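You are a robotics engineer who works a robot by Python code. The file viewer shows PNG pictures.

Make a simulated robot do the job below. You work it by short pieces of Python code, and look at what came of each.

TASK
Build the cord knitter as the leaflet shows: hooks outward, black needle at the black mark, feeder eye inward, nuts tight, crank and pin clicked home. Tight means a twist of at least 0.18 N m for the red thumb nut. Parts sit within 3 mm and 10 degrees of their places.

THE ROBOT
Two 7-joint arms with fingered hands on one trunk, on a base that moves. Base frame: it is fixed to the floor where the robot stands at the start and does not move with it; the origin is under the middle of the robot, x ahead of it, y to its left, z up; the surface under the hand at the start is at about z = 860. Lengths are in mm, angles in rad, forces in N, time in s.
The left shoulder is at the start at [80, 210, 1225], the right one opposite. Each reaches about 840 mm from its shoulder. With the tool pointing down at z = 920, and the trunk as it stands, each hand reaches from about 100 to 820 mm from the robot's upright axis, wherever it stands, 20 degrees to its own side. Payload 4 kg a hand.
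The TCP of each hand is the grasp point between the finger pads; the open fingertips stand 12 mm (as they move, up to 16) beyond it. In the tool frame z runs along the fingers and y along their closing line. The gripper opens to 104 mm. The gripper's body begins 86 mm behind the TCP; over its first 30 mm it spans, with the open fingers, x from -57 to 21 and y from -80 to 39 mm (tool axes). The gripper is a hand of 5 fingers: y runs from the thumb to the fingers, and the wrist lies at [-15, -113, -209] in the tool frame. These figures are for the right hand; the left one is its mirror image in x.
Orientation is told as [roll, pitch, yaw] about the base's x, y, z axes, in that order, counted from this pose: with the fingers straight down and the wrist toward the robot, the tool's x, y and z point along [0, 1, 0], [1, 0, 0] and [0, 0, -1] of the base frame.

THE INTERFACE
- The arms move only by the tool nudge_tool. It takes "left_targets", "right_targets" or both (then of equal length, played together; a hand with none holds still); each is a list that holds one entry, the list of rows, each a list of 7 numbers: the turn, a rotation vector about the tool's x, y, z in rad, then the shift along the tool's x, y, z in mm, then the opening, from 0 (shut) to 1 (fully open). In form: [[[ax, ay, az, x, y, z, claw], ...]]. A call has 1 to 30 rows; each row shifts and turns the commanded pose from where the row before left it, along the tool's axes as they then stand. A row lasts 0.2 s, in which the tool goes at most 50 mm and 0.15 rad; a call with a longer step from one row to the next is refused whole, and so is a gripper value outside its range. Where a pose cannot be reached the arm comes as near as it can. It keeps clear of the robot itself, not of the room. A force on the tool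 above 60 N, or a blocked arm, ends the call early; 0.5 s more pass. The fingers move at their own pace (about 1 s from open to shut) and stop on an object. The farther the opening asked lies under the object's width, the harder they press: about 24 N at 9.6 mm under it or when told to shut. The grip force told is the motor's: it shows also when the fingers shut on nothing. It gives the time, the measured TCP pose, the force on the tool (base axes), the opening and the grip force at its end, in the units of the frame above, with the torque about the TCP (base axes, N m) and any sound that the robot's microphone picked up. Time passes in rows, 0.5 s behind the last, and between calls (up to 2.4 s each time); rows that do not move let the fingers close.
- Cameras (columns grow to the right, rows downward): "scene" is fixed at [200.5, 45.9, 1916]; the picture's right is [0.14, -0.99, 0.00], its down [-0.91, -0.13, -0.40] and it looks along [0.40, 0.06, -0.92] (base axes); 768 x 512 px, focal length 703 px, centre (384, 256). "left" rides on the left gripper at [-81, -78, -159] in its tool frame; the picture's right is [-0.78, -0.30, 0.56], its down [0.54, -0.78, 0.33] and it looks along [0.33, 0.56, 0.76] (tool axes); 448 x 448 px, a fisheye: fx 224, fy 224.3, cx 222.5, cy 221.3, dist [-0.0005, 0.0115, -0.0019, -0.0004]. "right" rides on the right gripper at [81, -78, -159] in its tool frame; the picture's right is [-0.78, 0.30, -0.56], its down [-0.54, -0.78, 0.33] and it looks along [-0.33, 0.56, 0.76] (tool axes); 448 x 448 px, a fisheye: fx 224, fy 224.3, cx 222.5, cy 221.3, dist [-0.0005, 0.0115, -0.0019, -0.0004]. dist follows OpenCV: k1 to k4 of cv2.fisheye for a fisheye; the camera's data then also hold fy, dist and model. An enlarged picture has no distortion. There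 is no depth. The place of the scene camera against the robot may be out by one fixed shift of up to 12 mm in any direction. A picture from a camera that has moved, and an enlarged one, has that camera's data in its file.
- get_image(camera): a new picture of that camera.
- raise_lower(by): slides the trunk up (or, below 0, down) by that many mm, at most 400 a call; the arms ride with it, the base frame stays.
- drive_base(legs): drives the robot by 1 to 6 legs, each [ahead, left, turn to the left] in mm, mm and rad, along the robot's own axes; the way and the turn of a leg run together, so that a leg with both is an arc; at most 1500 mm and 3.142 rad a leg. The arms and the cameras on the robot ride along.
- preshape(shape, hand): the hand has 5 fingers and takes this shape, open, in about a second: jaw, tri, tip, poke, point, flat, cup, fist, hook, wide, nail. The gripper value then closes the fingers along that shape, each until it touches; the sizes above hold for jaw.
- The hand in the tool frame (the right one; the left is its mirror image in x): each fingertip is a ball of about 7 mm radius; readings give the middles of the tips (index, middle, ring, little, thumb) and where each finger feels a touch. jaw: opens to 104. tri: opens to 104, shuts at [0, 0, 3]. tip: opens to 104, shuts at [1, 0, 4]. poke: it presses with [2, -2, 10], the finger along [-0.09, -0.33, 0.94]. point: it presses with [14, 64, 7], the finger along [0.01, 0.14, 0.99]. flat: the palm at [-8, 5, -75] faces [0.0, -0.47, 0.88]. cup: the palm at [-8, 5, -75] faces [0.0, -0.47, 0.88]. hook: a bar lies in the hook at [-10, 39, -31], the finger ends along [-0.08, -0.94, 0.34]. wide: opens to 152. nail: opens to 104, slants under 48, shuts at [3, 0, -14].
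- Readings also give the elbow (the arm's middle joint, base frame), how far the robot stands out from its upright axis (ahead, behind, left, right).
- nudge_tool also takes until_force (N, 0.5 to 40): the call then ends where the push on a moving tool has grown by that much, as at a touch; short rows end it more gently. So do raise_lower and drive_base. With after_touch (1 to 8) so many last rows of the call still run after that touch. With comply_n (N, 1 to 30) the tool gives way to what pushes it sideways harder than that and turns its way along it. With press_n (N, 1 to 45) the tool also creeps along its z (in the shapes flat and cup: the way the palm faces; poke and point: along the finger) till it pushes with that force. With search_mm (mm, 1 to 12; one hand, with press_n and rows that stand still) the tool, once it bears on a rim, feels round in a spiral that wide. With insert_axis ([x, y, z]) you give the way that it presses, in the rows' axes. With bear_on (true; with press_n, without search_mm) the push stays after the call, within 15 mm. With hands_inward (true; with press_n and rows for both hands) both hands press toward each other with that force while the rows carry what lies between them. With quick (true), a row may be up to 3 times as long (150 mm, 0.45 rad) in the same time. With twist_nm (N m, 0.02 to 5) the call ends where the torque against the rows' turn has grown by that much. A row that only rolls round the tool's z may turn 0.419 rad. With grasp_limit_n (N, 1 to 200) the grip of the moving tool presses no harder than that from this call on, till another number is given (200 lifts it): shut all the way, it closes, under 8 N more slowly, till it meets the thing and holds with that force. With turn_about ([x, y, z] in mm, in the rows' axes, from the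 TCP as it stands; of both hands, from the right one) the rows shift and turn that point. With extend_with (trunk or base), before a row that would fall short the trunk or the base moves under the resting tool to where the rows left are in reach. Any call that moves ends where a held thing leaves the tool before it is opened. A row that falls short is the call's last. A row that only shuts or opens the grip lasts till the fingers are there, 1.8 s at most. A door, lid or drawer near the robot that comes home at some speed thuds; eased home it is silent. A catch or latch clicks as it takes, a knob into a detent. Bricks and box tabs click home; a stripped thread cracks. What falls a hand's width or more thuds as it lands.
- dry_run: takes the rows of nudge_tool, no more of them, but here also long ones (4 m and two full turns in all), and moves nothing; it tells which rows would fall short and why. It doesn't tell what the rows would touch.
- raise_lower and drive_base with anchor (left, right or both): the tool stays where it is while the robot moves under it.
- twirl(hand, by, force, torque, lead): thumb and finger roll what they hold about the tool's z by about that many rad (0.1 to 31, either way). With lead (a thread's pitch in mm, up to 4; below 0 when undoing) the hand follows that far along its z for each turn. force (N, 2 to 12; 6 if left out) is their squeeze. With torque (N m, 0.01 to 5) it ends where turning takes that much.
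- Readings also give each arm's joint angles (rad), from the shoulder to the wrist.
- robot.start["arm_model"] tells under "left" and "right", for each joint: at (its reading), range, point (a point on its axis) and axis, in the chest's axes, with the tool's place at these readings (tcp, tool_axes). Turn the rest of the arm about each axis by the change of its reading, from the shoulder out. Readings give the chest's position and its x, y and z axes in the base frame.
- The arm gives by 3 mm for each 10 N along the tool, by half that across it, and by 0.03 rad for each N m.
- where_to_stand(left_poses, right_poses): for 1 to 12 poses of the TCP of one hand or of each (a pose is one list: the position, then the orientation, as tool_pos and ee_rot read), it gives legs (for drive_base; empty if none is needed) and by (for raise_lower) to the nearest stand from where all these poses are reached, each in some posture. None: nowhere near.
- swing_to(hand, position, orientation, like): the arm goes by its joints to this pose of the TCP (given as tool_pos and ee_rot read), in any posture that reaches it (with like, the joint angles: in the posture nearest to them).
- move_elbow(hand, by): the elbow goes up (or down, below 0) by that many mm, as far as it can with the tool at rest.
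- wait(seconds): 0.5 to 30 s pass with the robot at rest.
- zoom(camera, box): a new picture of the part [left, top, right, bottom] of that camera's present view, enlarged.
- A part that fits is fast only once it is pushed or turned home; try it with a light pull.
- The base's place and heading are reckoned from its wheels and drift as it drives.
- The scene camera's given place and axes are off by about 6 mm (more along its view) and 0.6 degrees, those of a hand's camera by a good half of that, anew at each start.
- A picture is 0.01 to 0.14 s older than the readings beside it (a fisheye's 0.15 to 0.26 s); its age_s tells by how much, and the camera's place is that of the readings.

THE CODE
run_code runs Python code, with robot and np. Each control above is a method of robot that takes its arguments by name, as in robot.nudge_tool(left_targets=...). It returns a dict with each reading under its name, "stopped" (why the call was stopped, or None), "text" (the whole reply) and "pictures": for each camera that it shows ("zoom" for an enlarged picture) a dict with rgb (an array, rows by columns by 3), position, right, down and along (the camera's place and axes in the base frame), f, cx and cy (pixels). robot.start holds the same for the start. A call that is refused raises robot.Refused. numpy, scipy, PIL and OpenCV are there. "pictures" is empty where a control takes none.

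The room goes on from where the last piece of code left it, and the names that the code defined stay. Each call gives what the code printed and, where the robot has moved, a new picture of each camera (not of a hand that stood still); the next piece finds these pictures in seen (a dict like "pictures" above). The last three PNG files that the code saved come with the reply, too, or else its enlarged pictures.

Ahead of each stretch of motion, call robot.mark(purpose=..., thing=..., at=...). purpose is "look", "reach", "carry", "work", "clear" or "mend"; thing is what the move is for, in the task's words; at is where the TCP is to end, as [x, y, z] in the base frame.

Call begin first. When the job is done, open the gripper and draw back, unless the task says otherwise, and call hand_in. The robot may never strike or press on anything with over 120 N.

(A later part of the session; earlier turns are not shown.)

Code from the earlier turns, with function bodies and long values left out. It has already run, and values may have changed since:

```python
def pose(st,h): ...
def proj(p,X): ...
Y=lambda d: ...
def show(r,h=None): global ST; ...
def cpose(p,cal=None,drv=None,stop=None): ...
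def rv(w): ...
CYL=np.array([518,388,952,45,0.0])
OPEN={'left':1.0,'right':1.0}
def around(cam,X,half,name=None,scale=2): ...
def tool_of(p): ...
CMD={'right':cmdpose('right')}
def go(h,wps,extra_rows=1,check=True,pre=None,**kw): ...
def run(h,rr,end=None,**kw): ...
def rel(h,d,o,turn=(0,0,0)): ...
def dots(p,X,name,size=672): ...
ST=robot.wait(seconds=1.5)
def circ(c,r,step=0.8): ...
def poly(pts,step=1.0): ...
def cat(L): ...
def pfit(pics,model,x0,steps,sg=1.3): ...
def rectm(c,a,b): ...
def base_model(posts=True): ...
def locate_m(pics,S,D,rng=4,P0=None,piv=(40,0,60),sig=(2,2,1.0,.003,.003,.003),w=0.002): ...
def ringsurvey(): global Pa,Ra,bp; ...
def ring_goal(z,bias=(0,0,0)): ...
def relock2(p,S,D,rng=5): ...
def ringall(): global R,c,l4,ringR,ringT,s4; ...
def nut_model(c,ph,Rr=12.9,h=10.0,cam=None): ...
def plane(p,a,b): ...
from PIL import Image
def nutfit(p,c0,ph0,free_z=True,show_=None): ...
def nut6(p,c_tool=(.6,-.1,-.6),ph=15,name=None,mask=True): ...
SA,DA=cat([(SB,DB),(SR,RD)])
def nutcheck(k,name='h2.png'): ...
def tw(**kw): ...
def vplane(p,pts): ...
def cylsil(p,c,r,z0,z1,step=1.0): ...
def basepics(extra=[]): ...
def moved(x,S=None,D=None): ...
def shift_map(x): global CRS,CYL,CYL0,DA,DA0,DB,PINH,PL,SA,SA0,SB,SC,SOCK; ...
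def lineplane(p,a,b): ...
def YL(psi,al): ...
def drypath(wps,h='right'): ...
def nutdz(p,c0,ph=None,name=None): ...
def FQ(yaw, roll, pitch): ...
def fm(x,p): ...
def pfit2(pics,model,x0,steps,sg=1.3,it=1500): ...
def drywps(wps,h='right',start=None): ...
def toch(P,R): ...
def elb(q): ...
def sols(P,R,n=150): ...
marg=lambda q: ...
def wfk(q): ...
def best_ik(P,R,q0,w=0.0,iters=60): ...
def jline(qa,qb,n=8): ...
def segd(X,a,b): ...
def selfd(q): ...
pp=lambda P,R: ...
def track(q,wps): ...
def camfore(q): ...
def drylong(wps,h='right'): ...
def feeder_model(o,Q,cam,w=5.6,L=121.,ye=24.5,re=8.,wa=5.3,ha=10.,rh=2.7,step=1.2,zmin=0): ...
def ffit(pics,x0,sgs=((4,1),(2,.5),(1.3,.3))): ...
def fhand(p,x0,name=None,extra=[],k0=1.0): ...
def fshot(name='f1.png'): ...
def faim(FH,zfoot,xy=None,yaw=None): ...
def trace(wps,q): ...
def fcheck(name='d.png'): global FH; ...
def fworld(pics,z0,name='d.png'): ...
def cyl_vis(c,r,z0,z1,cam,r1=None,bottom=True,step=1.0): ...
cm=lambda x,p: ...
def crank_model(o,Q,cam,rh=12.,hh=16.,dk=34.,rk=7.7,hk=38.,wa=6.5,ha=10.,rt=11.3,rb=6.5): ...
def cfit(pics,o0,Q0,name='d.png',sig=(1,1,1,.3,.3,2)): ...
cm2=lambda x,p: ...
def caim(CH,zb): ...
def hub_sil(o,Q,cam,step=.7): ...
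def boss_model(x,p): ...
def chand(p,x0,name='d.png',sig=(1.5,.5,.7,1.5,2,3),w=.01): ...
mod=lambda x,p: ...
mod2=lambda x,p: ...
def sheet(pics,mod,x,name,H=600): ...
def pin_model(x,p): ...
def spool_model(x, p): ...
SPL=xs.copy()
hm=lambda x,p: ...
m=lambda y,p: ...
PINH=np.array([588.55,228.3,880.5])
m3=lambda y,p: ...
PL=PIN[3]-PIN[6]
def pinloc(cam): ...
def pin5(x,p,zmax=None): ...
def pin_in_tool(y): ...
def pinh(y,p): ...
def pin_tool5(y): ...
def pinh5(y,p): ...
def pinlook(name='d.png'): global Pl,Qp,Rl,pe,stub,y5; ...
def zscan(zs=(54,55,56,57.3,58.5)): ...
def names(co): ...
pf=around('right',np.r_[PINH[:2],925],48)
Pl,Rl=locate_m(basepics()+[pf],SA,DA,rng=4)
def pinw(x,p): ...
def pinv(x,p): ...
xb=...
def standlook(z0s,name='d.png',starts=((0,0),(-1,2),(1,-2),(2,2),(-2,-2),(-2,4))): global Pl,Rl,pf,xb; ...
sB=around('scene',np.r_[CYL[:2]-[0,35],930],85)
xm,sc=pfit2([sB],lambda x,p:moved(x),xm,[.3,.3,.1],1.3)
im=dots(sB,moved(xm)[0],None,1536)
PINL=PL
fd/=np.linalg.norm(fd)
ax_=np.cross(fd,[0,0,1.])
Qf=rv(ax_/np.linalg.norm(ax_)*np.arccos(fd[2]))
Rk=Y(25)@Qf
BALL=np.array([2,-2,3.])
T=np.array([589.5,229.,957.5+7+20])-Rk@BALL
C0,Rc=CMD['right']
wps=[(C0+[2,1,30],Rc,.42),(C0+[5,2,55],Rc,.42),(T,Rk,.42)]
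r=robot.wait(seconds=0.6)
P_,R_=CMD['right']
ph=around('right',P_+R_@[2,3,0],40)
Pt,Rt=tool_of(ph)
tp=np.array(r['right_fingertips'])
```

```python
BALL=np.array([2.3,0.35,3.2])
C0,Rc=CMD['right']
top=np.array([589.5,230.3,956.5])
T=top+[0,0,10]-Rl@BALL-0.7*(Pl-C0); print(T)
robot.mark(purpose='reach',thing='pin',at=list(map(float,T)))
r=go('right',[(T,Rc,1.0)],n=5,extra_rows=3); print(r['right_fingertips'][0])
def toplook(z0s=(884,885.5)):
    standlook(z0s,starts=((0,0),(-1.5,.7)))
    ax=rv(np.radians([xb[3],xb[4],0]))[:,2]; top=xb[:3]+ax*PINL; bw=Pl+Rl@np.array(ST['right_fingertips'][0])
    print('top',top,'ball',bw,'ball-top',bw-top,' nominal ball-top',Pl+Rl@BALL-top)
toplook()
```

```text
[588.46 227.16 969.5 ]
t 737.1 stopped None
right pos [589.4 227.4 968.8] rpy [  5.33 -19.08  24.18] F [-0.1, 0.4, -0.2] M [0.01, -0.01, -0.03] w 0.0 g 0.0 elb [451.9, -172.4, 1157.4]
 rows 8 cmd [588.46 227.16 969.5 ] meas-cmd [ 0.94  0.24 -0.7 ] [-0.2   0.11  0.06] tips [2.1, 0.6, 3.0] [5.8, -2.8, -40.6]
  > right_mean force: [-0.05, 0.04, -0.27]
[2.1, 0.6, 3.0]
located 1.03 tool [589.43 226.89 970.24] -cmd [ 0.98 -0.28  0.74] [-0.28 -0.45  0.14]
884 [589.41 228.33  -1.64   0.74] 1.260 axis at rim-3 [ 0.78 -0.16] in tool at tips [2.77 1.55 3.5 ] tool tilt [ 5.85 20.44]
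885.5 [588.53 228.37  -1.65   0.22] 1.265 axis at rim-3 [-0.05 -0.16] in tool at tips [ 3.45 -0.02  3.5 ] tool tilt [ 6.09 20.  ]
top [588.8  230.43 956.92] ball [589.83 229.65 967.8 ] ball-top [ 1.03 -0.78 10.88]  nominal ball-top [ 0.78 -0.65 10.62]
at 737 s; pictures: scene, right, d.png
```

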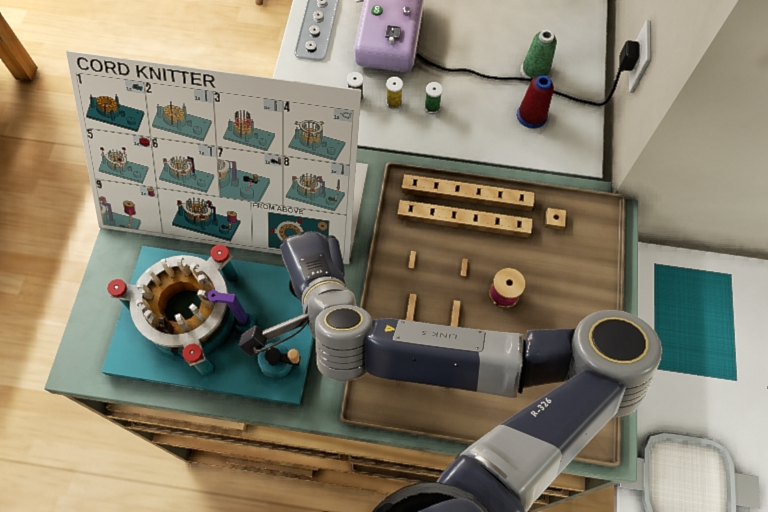

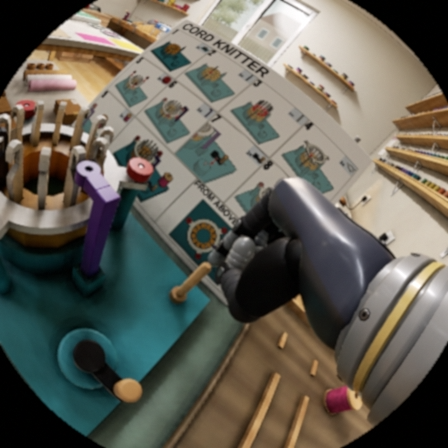

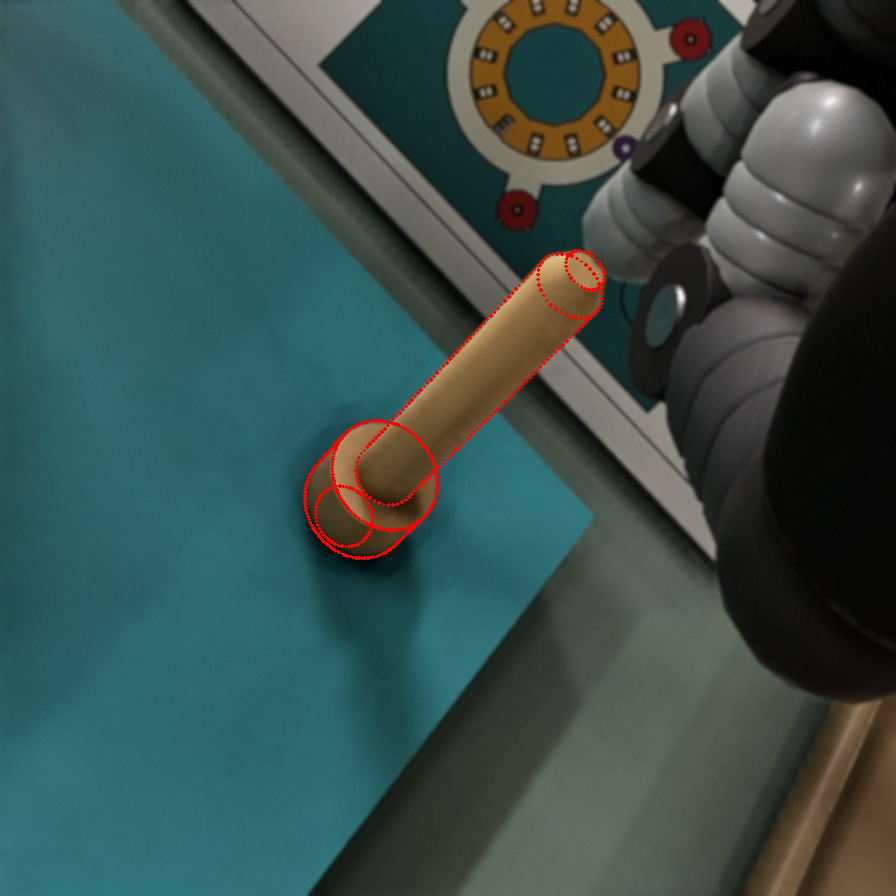

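```python
C0,Rc=CMD['right']
robot.mark(purpose='work',thing='pin',at=[float(C0[0]-.6),float(C0[1]+.3),964.0])
rr=[rel('right',(-.2,.1,-0.8),1.0)]*3+[rel('right',(0,0,-0.8),1.0)]*10
r=run('right',rr,until_force=5); print(r['right_fingertips'][0])
toplook()
```

```text
t 740.3 stopped stopped in row 13 (right hand): the force on the tool changed by as much as was asked; the commanded pose now lies on the row's line, as far along as the tool got
right pos [588.8 227.2 963. ] rpy [  5.33 -19.19  24.18] F [-0.2, -0.5, 2.7] M [-0.01, 0.01, -0.02] w 0.0 g 0.0 elb [449.0, -174.9, 1154.7]
 rows 13 cmd [587.65 227.15 961.1 ] meas-cmd [1.15 0.05 1.9 ] [-0.14  0.01  0.05] tips [1.9, -1.2, 2.3] [5.8, -2.8, -40.6]
  > right_touch: [[2.2, -2.9, 6.7], -, -, -, -]
  > stopped in row 13 (right hand): the force on the tool changed by as much as was asked; the commanded pose now lies on the row's line, as far along as the tool got
[1.9, -1.2, 2.3]
located 0.97 tool [588.62 227.13 962.45] -cmd [ 0.97 -0.02  1.35] [-0.13 -0.44  0.09]
884 [590.08 228.26  -1.31  -7.74] 1.130 axis at rim-3 [ 2.41 -0.19] in tool at tips [ 5.74 -8.02  3.5 ] tool tilt [ 9.34 12.92]
885.5 [587.39 228.11  -3.33   8.21] 1.001 axis at rim-3 [-2.3  -0.66] in tool at tips [ 0.61 10.81  3.5 ] tool tilt [ 4.18 27.3 ]
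top [597.59 232.24 956.1 ] ball [587.37 228.88 960.05] ball-top [-10.22  -3.36   3.96]  nominal ball-top [-8.82 -2.21  3.66]
at 740 s; pictures: scene, right, d.png
```

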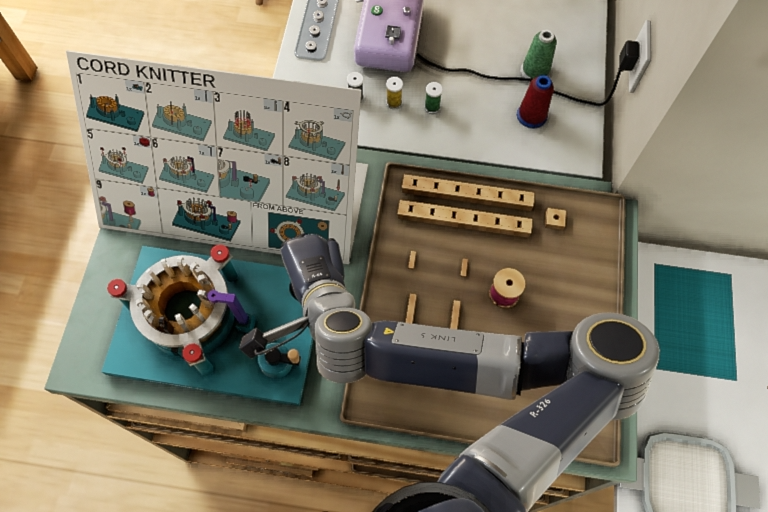

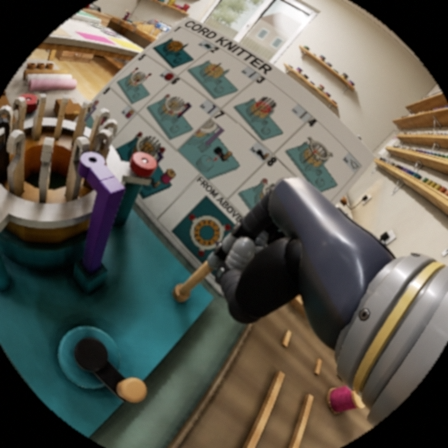

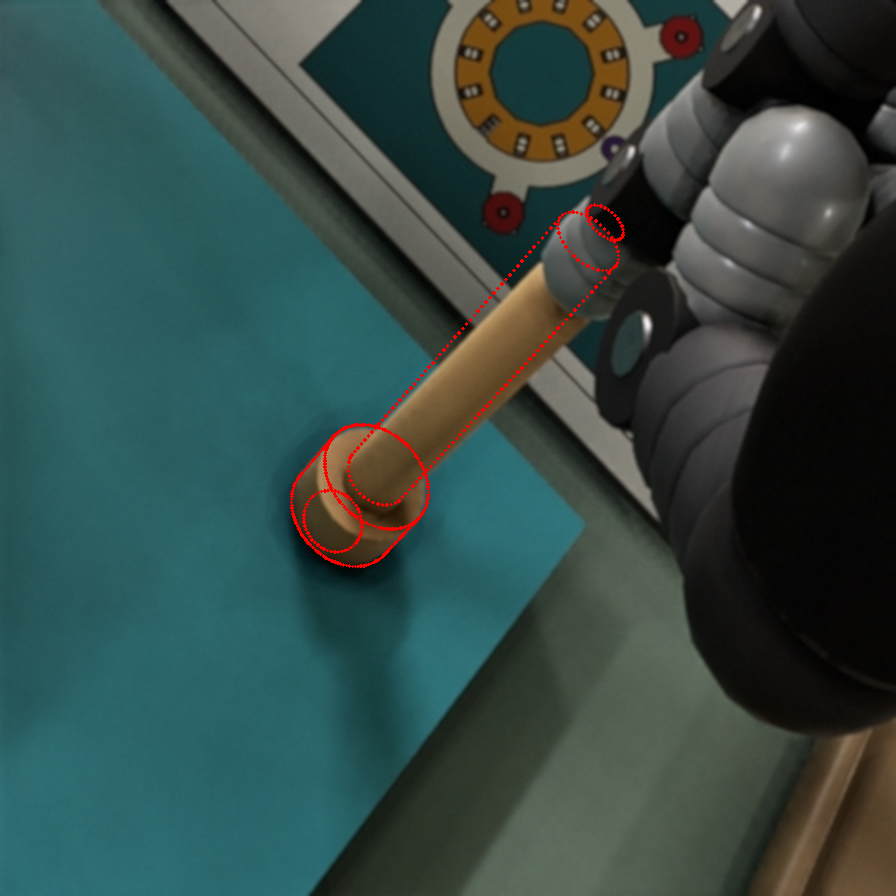

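```python
C0,Rc=CMD['right']; ey=Rc[:,1]*[1,1,0]; ey/=np.linalg.norm(ey)
robot.mark(purpose='work',thing='pin',at=list(map(float,C0+ey*4+[0,0,-14])))
rr=[rel('right',ey*.27+[0.03,-.03,-1.0],1.0)]*15
r=run('right',rr,until_force=12); print(r['right_fingertips'][0])
def balllook():
    global pf,Pl,Rl
    pf=around('right',np.r_[PINH[:2],922],50)
    Pl,Rl=locate_m(basepics()+[pf],SA,DA,rng=3,P0=pose(ST,'right')[0],sig=(2,2,2,.005,.005,.005))
    bw=Pl+Rl@np.array(ST['right_fingertips'][0]); print('ball',bw,bw[:2]-PINH[:2])
    for z0 in (880.5,883,885.3):
        tl=(bw[:2]-PINH[:2])/80; t=np.degrees([-tl[1],tl[0]])
        xx,sc=pfit2([pf],lambda x,p:pinw(np.r_[x[:2],z0,t],p),PINH[:2]+tl*(z0-877.5),[.5,.5],2); print(z0,xx-PINH[:2],'%.2f'%sc)
    _=dots(pf,np.vstack([pinw(np.r_[PINH[:2],880.5,0,0],pf)[0],bw[None]]),'d.png',896)
balllook()
```

```text
t 743.2 stopped stopped in row 12 (right hand): the force on the tool changed by as much as was asked; the commanded pose now lies on the row's line, as far along as the tool got
right pos [589.  226.9 960.3] rpy [  5.33 -19.19  24.18] F [-1.2, -0.7, 3.8] M [0.02, 0.01, 0.01] w 0.0 g 0.0 elb [450.5, -177.7, 1153.6]
 rows 15 cmd [588.55 227.4  956.8 ] meas-cmd [ 0.45 -0.5   3.5 ] [-0.15  0.01  0.05] tips [1.2, 0.0, 2.1] [5.8, -2.8, -40.6]
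  > right_touch: [[2.7, -2.7, 7.1], -, -, -, -]
  > heard: snap
  > stopped in row 12 (right hand): the force on the tool changed by as much as was asked; the commanded pose now lies on the row's line, as far along as the tool got
[1.2, 0.0, 2.1]
located 1.00 tool [589.55 227.23 958.51] -cmd [ 1.   -0.17  1.71] [ 0.    0.07 -0.2 ]
ball [589.58 228.77 956.65] [1.03 0.47]
880.5 [-1.89  0.12] 0.96
883 [-3.6   0.19] 0.95
885.3 [1.64 0.08] 0.75
at 743 s; pictures: scene, d.png
```

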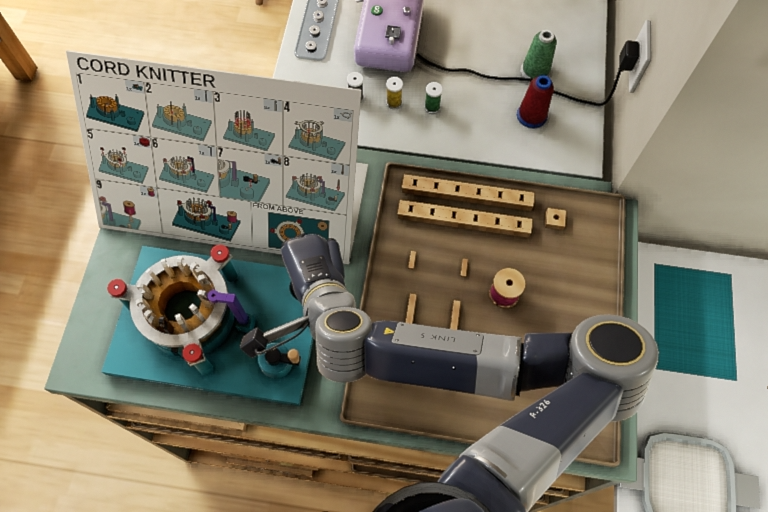

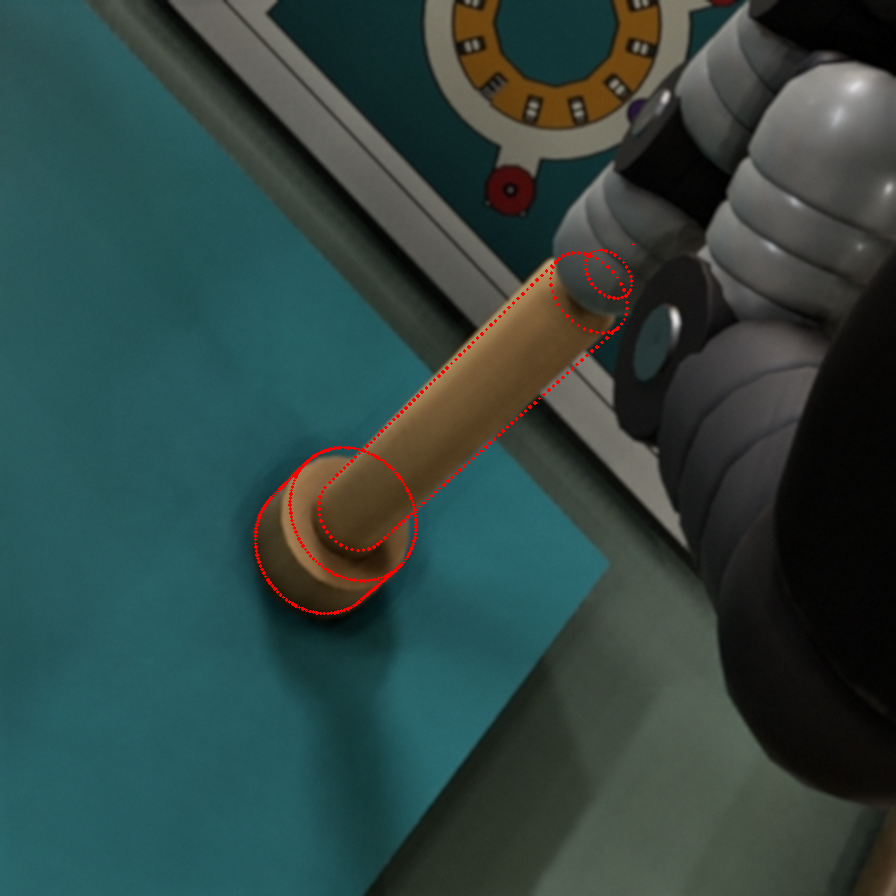

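```python
C0,Rc=CMD['right']
Rq=Y(15); T=np.r_[PINH[:2],977.]-Rq@[0.2,-0.7,0]-[0.8,0.3,0]
robot.mark(purpose='clear',thing='pin',at=list(map(float,T)))
r=go('right',[(C0+[0,0,12],Rc,1.0),(T,Rq,1.0)],vmax=12,extra_rows=0)
r=robot.preshape(shape='tip',hand='right'); OPEN['right']=1.0; show(r,'right')
T2=T.copy(); T2[2]=940.
robot.mark(purpose='reach',thing='pin',at=list(map(float,T2)))
r=go('right',[(T-[0,0,20],Rq,0.5),(T2,Rq,0.24)],vmax=9,extra_rows=3)
standlook((878,879.3,880.5),starts=((0,0),(-1.5,.7)))
```

```text
t 744.8 stopped None
right pos [589.2 227.9 977.9] rpy [ 0.29  0.34 14.9 ] F [0.4, 0.6, -0.8] M [0.0, 0.02, 0.02] w 0.0 g 0.1 elb [493.2, -119.2, 1199.8]
 rows 6 cmd [588.48 227.99 977.  ] meas-cmd [ 0.72 -0.09  0.9 ] [ 0.19  0.41 -0.1 ] tips [3.5, -0.3, 3.6] [5.8, -2.8, -40.6]
t 745.7 stopped None
right pos [589.1 228.  977.9] rpy [ 0.29  0.23 15.01] F [-0.2, 0.6, -0.4] M [0.04, 0.02, 0.04] w 95.9 g 0.0 elb [493.2, -119.2, 1199.8]
t 748.3 stopped None
right pos [588.4 228.2 939.8] rpy [ 0.29  0.23 15.01] F [0.1, 0.5, 0.0] M [0.02, 0.0, 0.03] w 22.3 g 0.1 elb [492.8, -114.1, 1180.7]
 rows 9 cmd [588.48 227.99 940.  ] meas-cmd [-0.08  0.21 -0.2 ] [0.22 0.3  0.01] tips [0.9, 16.5, 3.6] [-0.4, -18.0, 2.8]
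  > right_mean force: [-0.03, -0.1, -0.19]
located 0.94 tool [588.72 228.35 939.29] -cmd [ 0.24  0.36 -0.71] [ 0.11 -0.3  -0.23]
878 [589.34 227.88  -0.48   0.13] 1.235 axis at rim-3 [ 0.79 -0.42] in tool at tips [-0.18  0.71  3.5 ] tool tilt [0.46 0.56]
879.3 [588.84 228.2   -0.63  -0.19] 1.248 axis at rim-3 [ 0.29 -0.12] in tool at tips [0.46 0.04 3.5 ] tool tilt [0.68 0.3 ]
880.5 [588.34 228.49  -0.75  -0.45] 1.254 axis at rim-3 [-0.19  0.15] in tool at tips [ 1.04 -0.58  3.5 ] tool tilt [0.87 0.08]
at 748 s; pictures: scene, right, d.png
```

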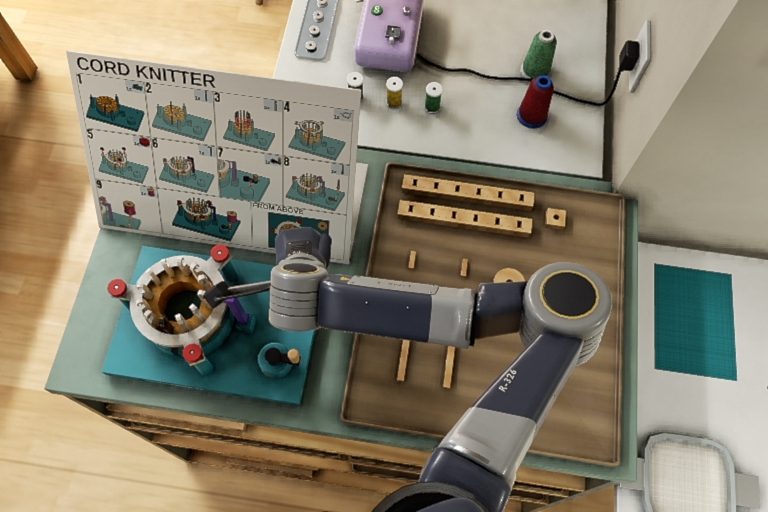

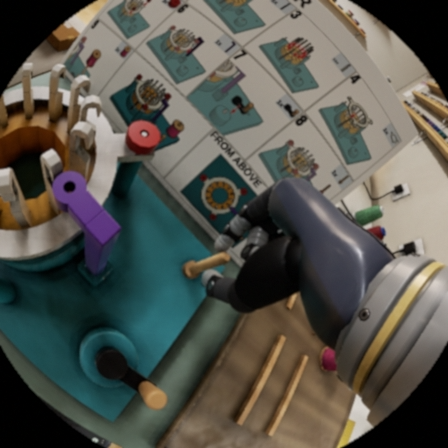

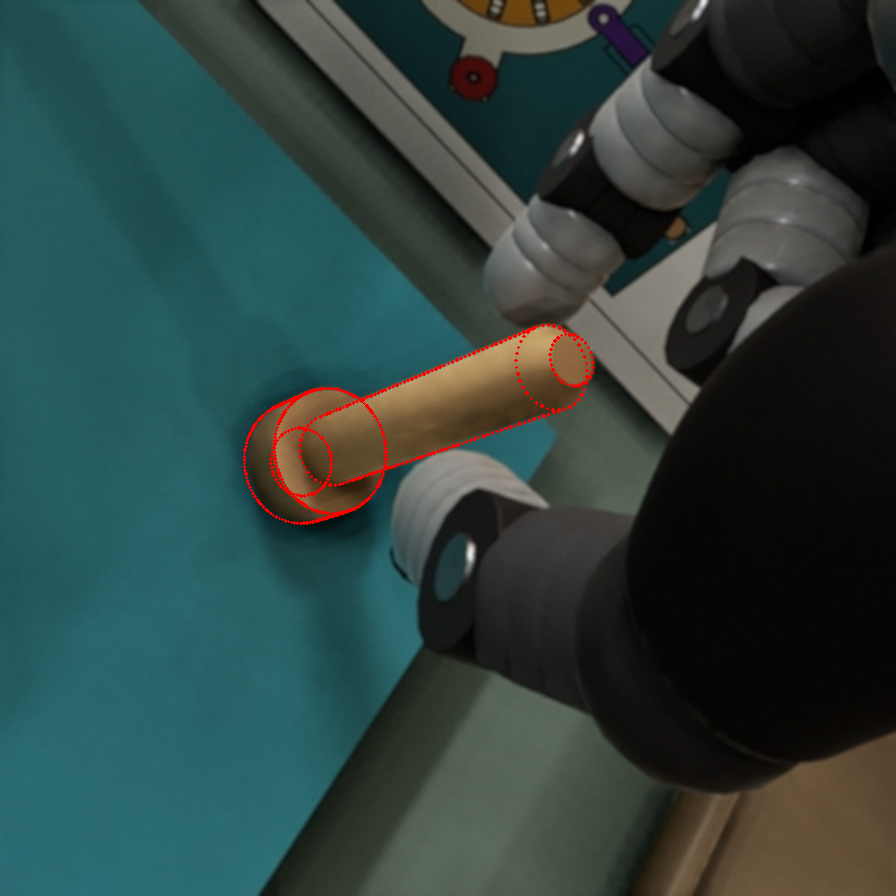

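```python
C0,Rc=CMD['right']
robot.mark(purpose='work',thing='pin',at=list(map(float,C0+[0,0,3])))
r=run('right',[rel('right',(0,0,0),0.0)]*5,end=(C0,Rc),grasp_limit_n=9)
r=run('right',[rel('right',(0,0,0.5),0.0)]*6+[rel('right',(0,0,0),0.0)]*3,end=(C0+[0,0,3],Rc))
standlook((879.3,880.5,882),starts=((0,0),(-1.5,.7)))
```

```text
t 750.5 stopped None
right pos [588.2 228.  939.6] rpy [ 0.29  0.23 15.01] F [-0.4, 0.2, 1.0] M [-0.04, -0.01, -0.01] w 5.4 g 9.4 elb [489.5, -119.0, 1179.7]
 rows 5 cmd [588.48 227.99 940.  ] meas-cmd [-0.28  0.01 -0.4 ] [0.22 0.3  0.01] tips [0.6, 10.1, 3.7] [0.3, -10.3, 2.2]
  > right_mean force: [-0.42, -0.18, 0.08]
  > right_touch: [[0.9, 6.2, 4.0], -, -, -, [0.5, -4.2, 3.1]]
t 752.4 stopped None
right pos [589.7 227.2 940.3] rpy [ 0.29  0.23 15.01] F [-0.1, -0.1, -5.1] M [-0.02, -0.04, 0.03] w 4.8 g 9.6 elb [490.8, -119.9, 1184.0]
 rows 9 cmd [588.48 227.99 943.  ] meas-cmd [ 1.22 -0.79 -2.7 ] [0.22 0.3  0.01] tips [0.6, 10.1, 3.7] [0.3, -10.3, 2.2]
  > right_mean force: [-0.3, -0.36, -4.89]
  > right_touch: [[0.8, 6.1, 3.9], -, -, -, [1.2, -4.0, 3.3]]
located 0.92 tool [588.41 227.8  940.36] -cmd [-0.06 -0.19 -2.64] [ 0.23 -0.35 -0.33]
879.3 [588.63 228.27  -0.58   0.44] 1.313 axis at rim-3 [ 0.07 -0.05] in tool at tips [0.84 0.88 3.5 ] tool tilt [0.58 0.97]
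880.5 [588.13 228.56  -0.67   0.22] 1.318 axis at rim-3 [-0.44  0.23] in tool at tips [1.38 0.27 3.5 ] tool tilt [0.72 0.78]
882 [587.53 228.91  -0.86  -0.14] 1.316 axis at rim-3 [-1.01  0.55] in tool at tips [ 2.13 -0.52  3.5 ] tool tilt [1.   0.48]
at 752 s; pictures: scene, right, d.png
```

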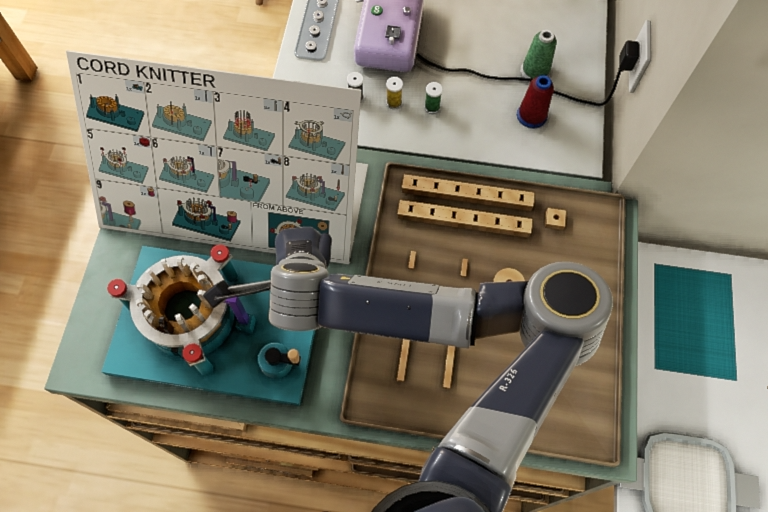

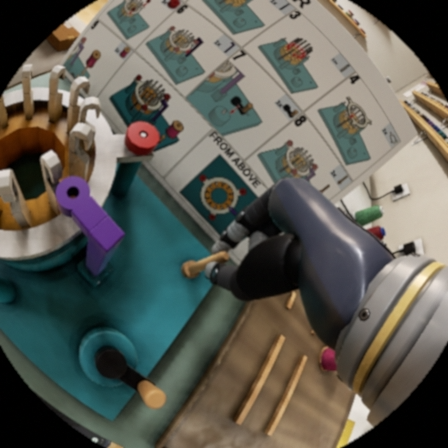

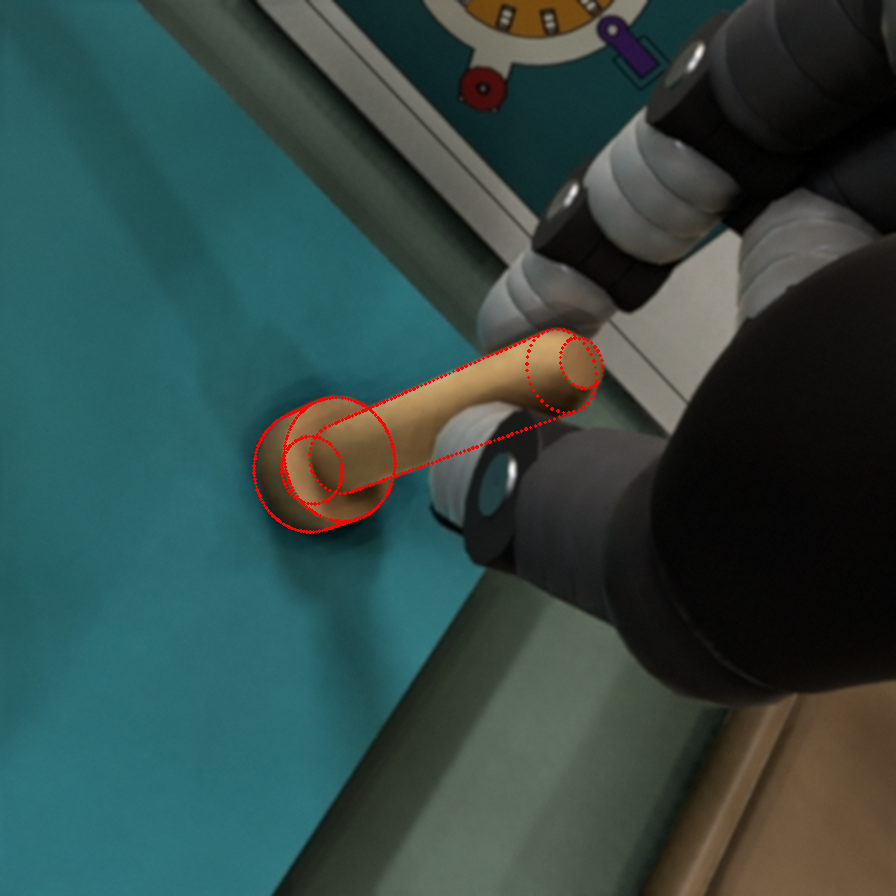

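```python
C0,Rc=CMD['right']
robot.mark(purpose='clear',thing='pin',at=list(map(float,C0+[0,0,30])))
r=go('right',[(C0+[0,0,28],Rc,0.35)],pre=[0.2,0.3],vmax=16,extra_rows=0)
Rs=Y(8); T=np.r_[SPL[:2],935.]-Rs@[0.2,-0.7,0]
robot.mark(purpose='reach',thing='spool',at=list(map(float,T)))
r=go('right',[((595,180,978),Y(14),0.45),((632,-60,962),Y(9),0.68),(T,Rs,0.68)],vmax=42,extra_rows=3)
def spool_full(x,p,Q=np.eye(3)):
    # top centre x[:3], frame Q
    cam=Q.T@(cpose(p)[0]-x[:3]); z=np.zeros(2)
    S,D=cat([cyl_vis(z,23.95,-3,0,cam,step=1.2),circ(np.zeros(3),5.7,.7)])
    return x[:3]+S@Q.T,D@Q.T
ps1=around('right',np.r_[SPL[:2],905],62)
xx=np.r_[SPL[:2],SPL[3]]
for sg in (4,2,1.3): xx,sc=pfit2([ps1],spool_full,xx,np.array([.7,.7,.7])*sg/3,sg)
P_,R_=tool_of(ps1); print(xx,sc,'tool',P_,'spool top in tool',R_.T@(xx-P_))
x2,sc=pfit2([ps1],lambda x,p:spool_full(np.r_[x,SPL[3]],p),xx[:2],[.4,.4],1.3); print(x2,sc,R_.T@(np.r_[x2,SPL[3]]-P_))
_=dots(ps1,spool_full(xx,ps1)[0],'d.png',896)
sP=around('scene',np.r_[PINH[:2],910],28,'c.png',1)
```

```text
t 755.8 stopped None
right pos [589.2 227.  972.4] rpy [ 0.29  0.23 15.01] F [-0.9, 0.6, 0.4] M [0.0, -0.01, 0.0] w 34.1 g 0.1 elb [492.7, -117.3, 1192.5]
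 rows 4 cmd [588.48 227.99 971.  ] meas-cmd [ 0.72 -0.99  1.4 ] [0.22 0.3  0.01] tips [-0.2, 25.1, 3.5] [-0.8, -26.1, 3.0]
t 759.0 stopped None
right pos [640.7 -90.7 935.2] rpy [ 0.   -0.06  8.14] F [-0.6, -0.7, -0.6] M [-0.03, 0.03, 0.0] w 72.7 g 0.0 elb [283.8, -287.6, 1201.7]
 rows 13 cmd [637.65 -89.74 935.  ] meas-cmd [ 3.05 -0.96  0.2 ] [ 0.01 -0.06  0.14] tips [0.1, 41.8, 4.1] [0.2, -43.6, 2.2]
  > right_mean force: [0.19, -0.15, 0.04]
[636.87 -88.2  916.47] 1.9075517340729233 tool [640.34 -89.54 934.75] spool top in tool [ 1.84 -3.25 18.27]
[637.01 -88.31] 1.9051351646984067 [ 1.71 -3.13 18.56]
at 759 s; pictures: scene, right, d.png, c.png
```

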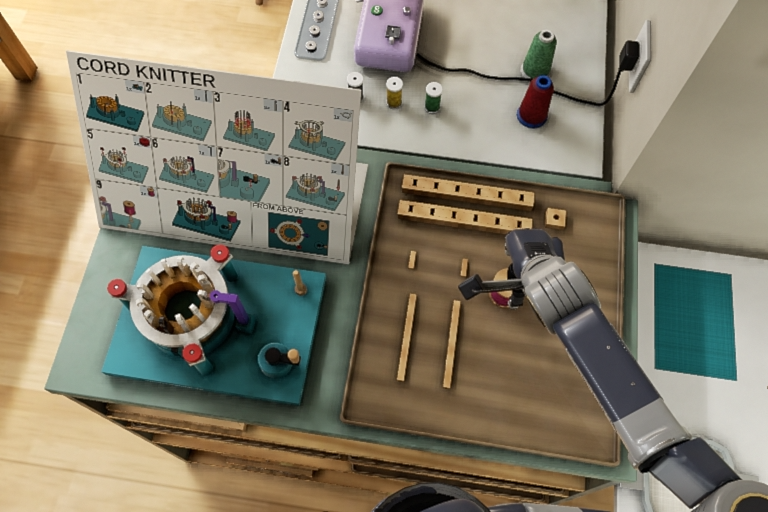

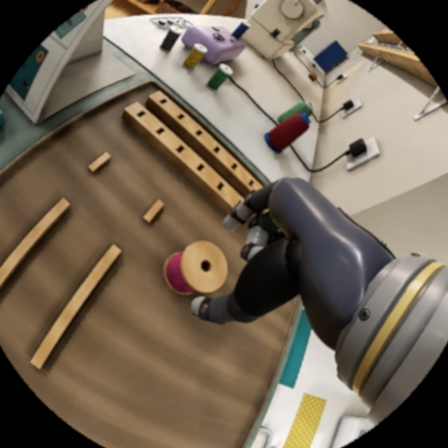

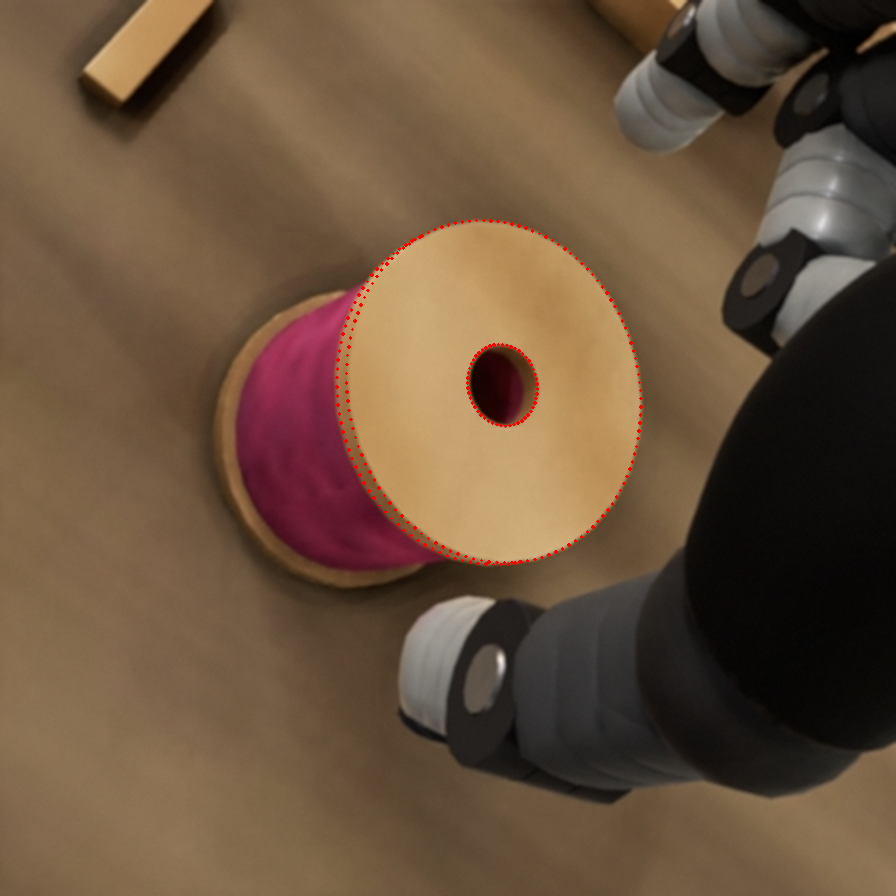

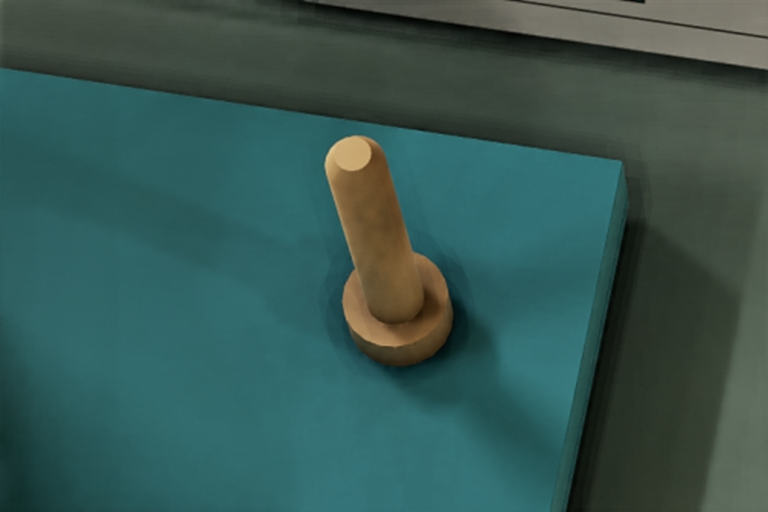

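```python
for z0 in (879.5,880.5):
    xx=np.array([*PINH[:2],0,0])
    for sg in (4,2.5,1.3): xx,sc=pfit2([sP],lambda x,p:pinw(np.r_[x[:2],z0,x[2:]],p),xx,np.array([.7,.7,1,1])*sg/3,sg)
    print(z0,xx,sc,'top',np.r_[xx[:2],z0]+rv(np.radians([xx[2],xx[3],0]))[:,2]*PINL)
C0,Rc=CMD['right']; T=C0+Rc@[1.0,-1.0,0]; T[2]=909.
robot.mark(purpose='reach',thing='spool',at=list(map(float,T)))
r=go('right',[(T,Rc,0.58)],n=5,extra_rows=3)
def spoollook(z=None,name='d.png'):
    global ps1,xs3
    P_,R_=CMD['right']
    ps1=around('right',P_+R_@[0,0,10],66); P_,R_=tool_of(ps1)
    xx=P_+R_@np.array([0.2,-0.8,-7.2])
    for sg in (6,3,1.3): xx,sc=pfit2([ps1],spool_full,xx,np.array([.7,.7,.7])*sg/3,sg)
    print(xx,sc,'tool',P_,'spool top in tool',R_.T@(xx-P_)); xs3=xx
    _=dots(ps1,spool_full(xx,ps1)[0],name,896)
spoollook()
```

```text
879.5 [588.7  228.49  -0.77   0.9 ] 1.3793299826550174 top [589.81 229.46 950.94]
880.5 [588.34 228.32  -0.75   0.86] 1.378585495351276 top [589.42 229.26 951.94]
t 760.7 stopped None
right pos [636.4 -87.7 909.4] rpy [ 0.11 -0.06  8.14] F [0.0, -0.3, 0.0] M [0.0, 0.01, 0.05] w 60.5 g 0.0 elb [282.5, -289.2, 1185.7]
 rows 8 cmd [636.52 -88.89 909.  ] meas-cmd [-0.12  1.19  0.4 ] [ 0.12 -0.04  0.14] tips [0.5, 37.0, 3.3] [0.8, -38.5, 2.8]
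  > right_mean force: [-0.07, 0.02, -0.2]
[637.35 -91.18 916.79] 1.3842849163977045 tool [636.98 -90.   910.51] spool top in tool [-1.24  0.21 -6.27]
at 761 s; pictures: scene, right, d.png
```

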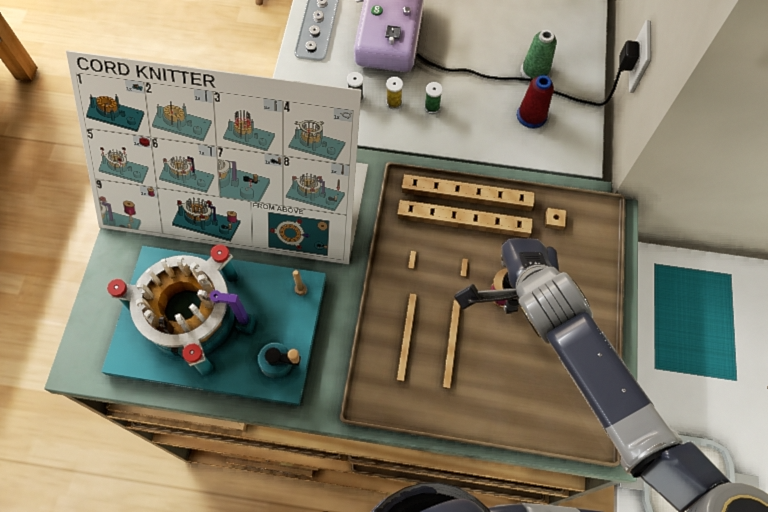

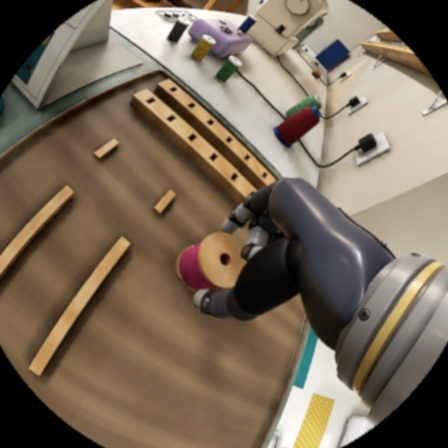

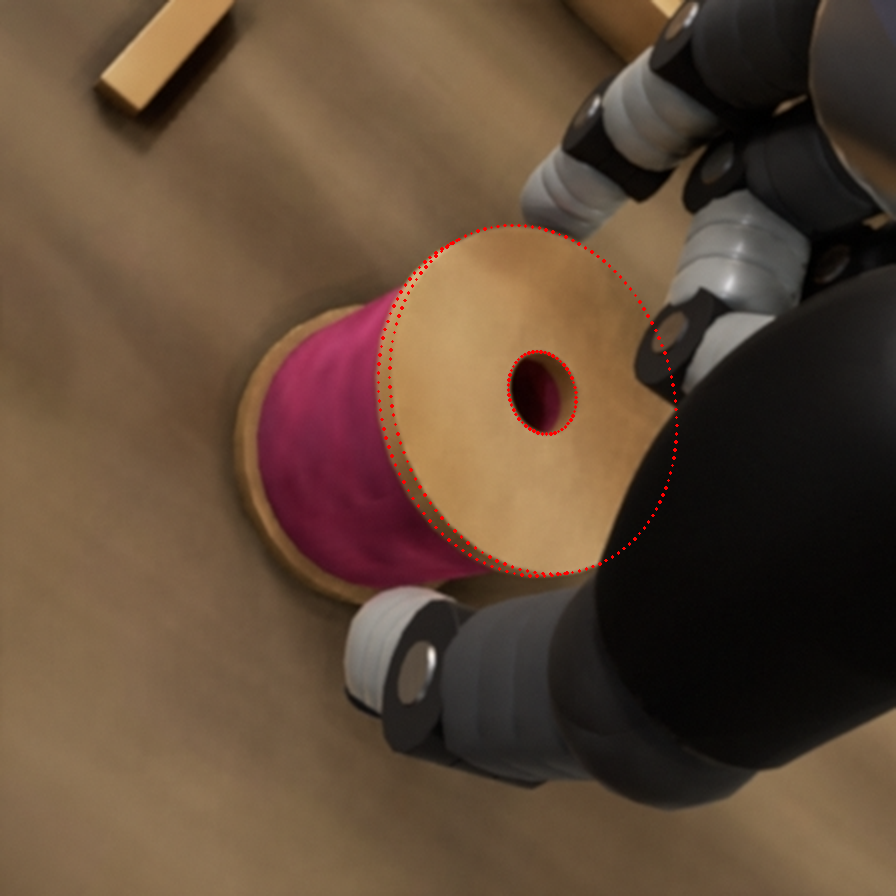

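```python
C0,Rc=CMD['right']; d=Rc@[-1.0,0.6,0]
robot.mark(purpose='reach',thing='spool',at=list(map(float,C0+d)))
rr=[rel('right',d/2,0.54),rel('right',d/2,0.5)]+[rel('right',(0,0,0),0.0)]*6
r=run('right',rr,end=(C0+d,Rc),grasp_limit_n=8)
spoollook()
```

```text
t 763.4 stopped None
right pos [638.6 -87.6 908.8] rpy [ 0.11 -0.06  8.14] F [0.9, -0.9, 0.9] M [-0.03, -0.01, 0.0] w 39.8 g 8.4 elb [286.8, -286.5, 1182.7]
 rows 8 cmd [637.25 -89.79 909.  ] meas-cmd [ 1.35  2.19 -0.2 ] [ 0.12 -0.04  0.14] tips [0.1, 25.9, 3.9] [0.4, -28.6, 3.4]
  > right_mean force: [-0.01, 0.14, -0.01]
  > right_touch: [[0.5, 22.1, 4.4], -, -, -, [-0.9, -24.4, 2.9]]
[638.38 -89.59 916.22] 1.137476800444708 tool [638.88 -89.04 909.86] spool top in tool [-0.49 -0.58 -6.35]
at 763 s; pictures: scene, right, d.png
```

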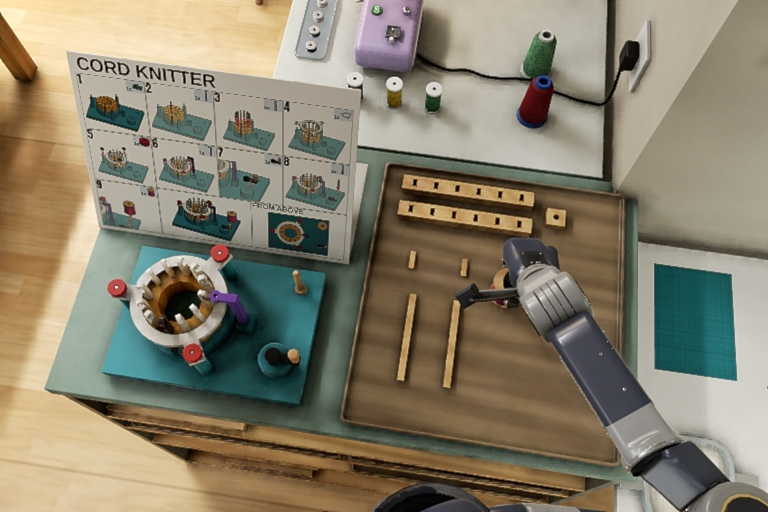

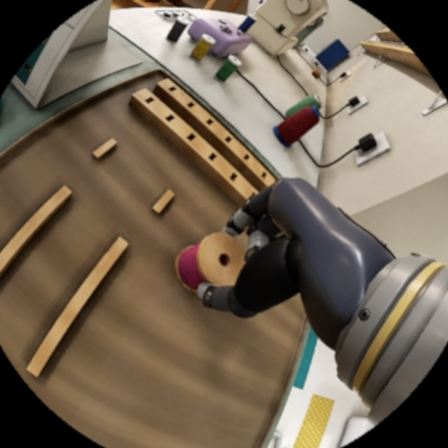

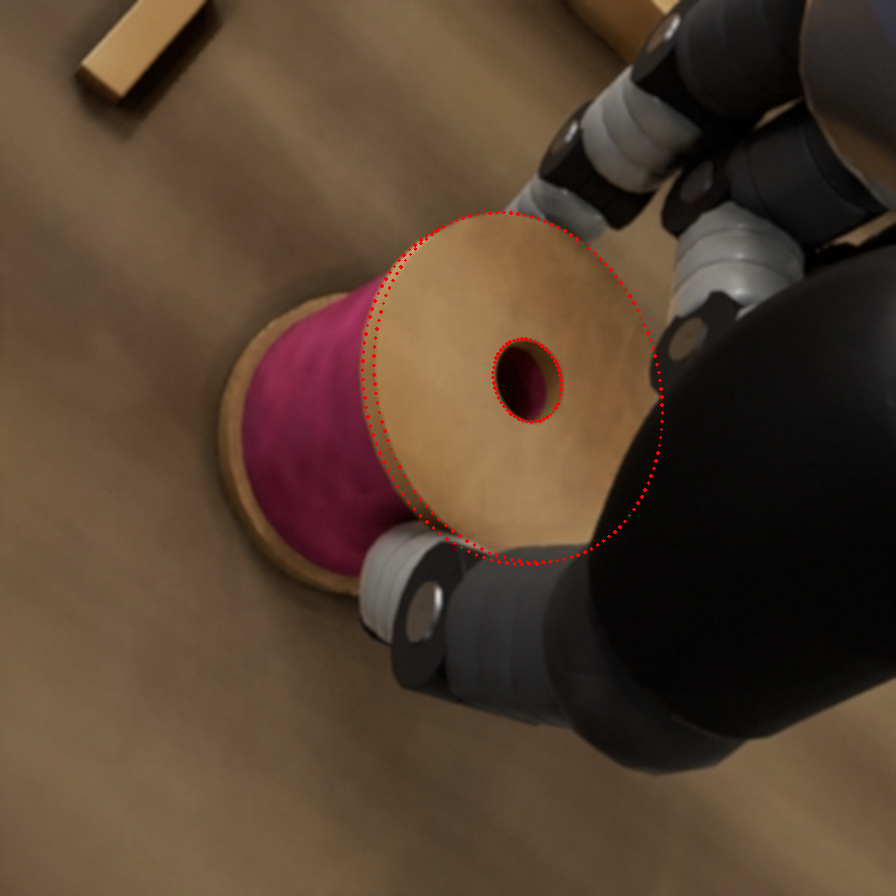

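```python
SH=50.5
def spool_loc(cam,SH):
    z=np.zeros(2); L=[cyl_vis(z,23.95,-3,0,cam,step=1.2),circ(np.zeros(3),5.7,.7)]
    S,D=circ(np.r_[0,0,-SH],23.95,1.2); k=((cam-S)[:,:2]*S[:,:2]).sum(1)>0; L.append((S[k],D[k]))
    S,D=circ(np.r_[0,0,-SH+3],23.95,1.2); k=((cam-S)[:,:2]*S[:,:2]).sum(1)>0; L.append((S[k],D[k]))
    return cat(L)
def spool5(x,p,SH_=None):
    P,R=tool_of(p); Q=R@rv(np.radians([x[3],x[4],0]))@np.diag([1.,-1,-1]); o=P+R@np.array(x[:3])
    S,D=spool_loc(Q.T@(cpose(p)[0]-o),SH if SH_ is None else SH_); return o+S@Q.T,D@Q.T
xx=np.array([-0.49,-0.58,-6.35,50.5])
for sg in (3,1.3): xx,sc=pfit2([ps1],lambda x,p:spool5(np.r_[x[:3],0,0],p,x[3]),xx,np.array([.5,.5,.5,1])*sg/3,sg)
print(xx,sc); SH=xx[3]; XS=np.r_[xx[:3],0,0]
PT=np.array([589.3,229.3,951.5])
C0,Rc=CMD['right']; Rq=Y(15); T=PT+[0,0,8]-Rq@(XS[:3]+[0,0,SH])-[0.5,0.3,0]; print(T)
robot.mark(purpose='carry',thing='spool',at=list(map(float,T)))
r=go('right',[(C0+[0,2,30],Rc,0),((622,20,990),Y(10),0),((594,195,1010),Y(14.5),0),(T,Rq,0)],vmax=36,extra_rows=3)
def spl(name='d.png',fixz=True):
    global ps1,Pl,Rl,XS,bot,axw
    P_,R_=CMD['right']
    ps1=around('right',P_+R_@[0,0,25],66)
    Pl,Rl=locate_m(basepics()+[ps1],SA,DA,rng=3,P0=(pose(ST,'right')[0]+P_)/2,sig=(2,2,1.2,.003,.003,.003))
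    xx=XS.copy()
    for sg in (4,2.5,1.3): xx,sc=pfit2([ps1],spool5,xx,np.array([.7,.7,.7,1,1])*sg/3,sg)
    XS=xx; Q=Rl@rv(np.radians([xx[3],xx[4],0]))@np.diag([1.,-1,-1]); axw=Q[:,2]; bot=Pl+Rl@xx[:3]-axw*SH
    print('spool in tool',xx,'%.2f'%sc,'bottom',bot,'bottom - pin top',bot-PT,'axis',np.degrees(axw[:2]))
    _=dots(ps1,np.vstack([spool5(xx,ps1)[0],pinw(np.array([588.5,228.4,880,-.75,.6]),ps1)[0]]),name,896)
spl()
```

```text
[-0.47 -0.63 -6.47 49.65] 1.1044722002477996
[ 589.29  229.62 1002.67]
t 766.7 stopped None
right pos [ 589.1  230.5 1003. ] rpy [-0.17 -0.23 15.01] F [-0.7, -0.5, -0.4] M [0.03, 0.02, 0.03] w 39.7 g 7.6 elb [498.2, -116.1, 1230.0]
 rows 16 cmd [ 589.29  229.62 1002.67] meas-cmd [-0.19  0.88  0.33] [-0.11 -0.27  0.01] tips [0.1, 25.9, 3.9] [0.4, -28.6, 3.4]
  > right_mean force: [0.41, 0.35, -0.49]
  > right_touch: [[0.7, 21.5, 4.5], -, -, -, [-0.7, -24.7, 2.7]]
located 1.07 tool [ 588.65  230.92 1002.66] -cmd [-0.63  1.3  -0.01] [-0.19 -0.38  0.18]
spool in tool [-0.34 -0.7  -6.66  0.19  0.42] 1.39 bottom [588.11 230.58 959.67] bottom - pin top [-1.19  1.28  8.17] axis [-0.09 -0.17]
at 767 s; pictures: scene, right, d.png
```

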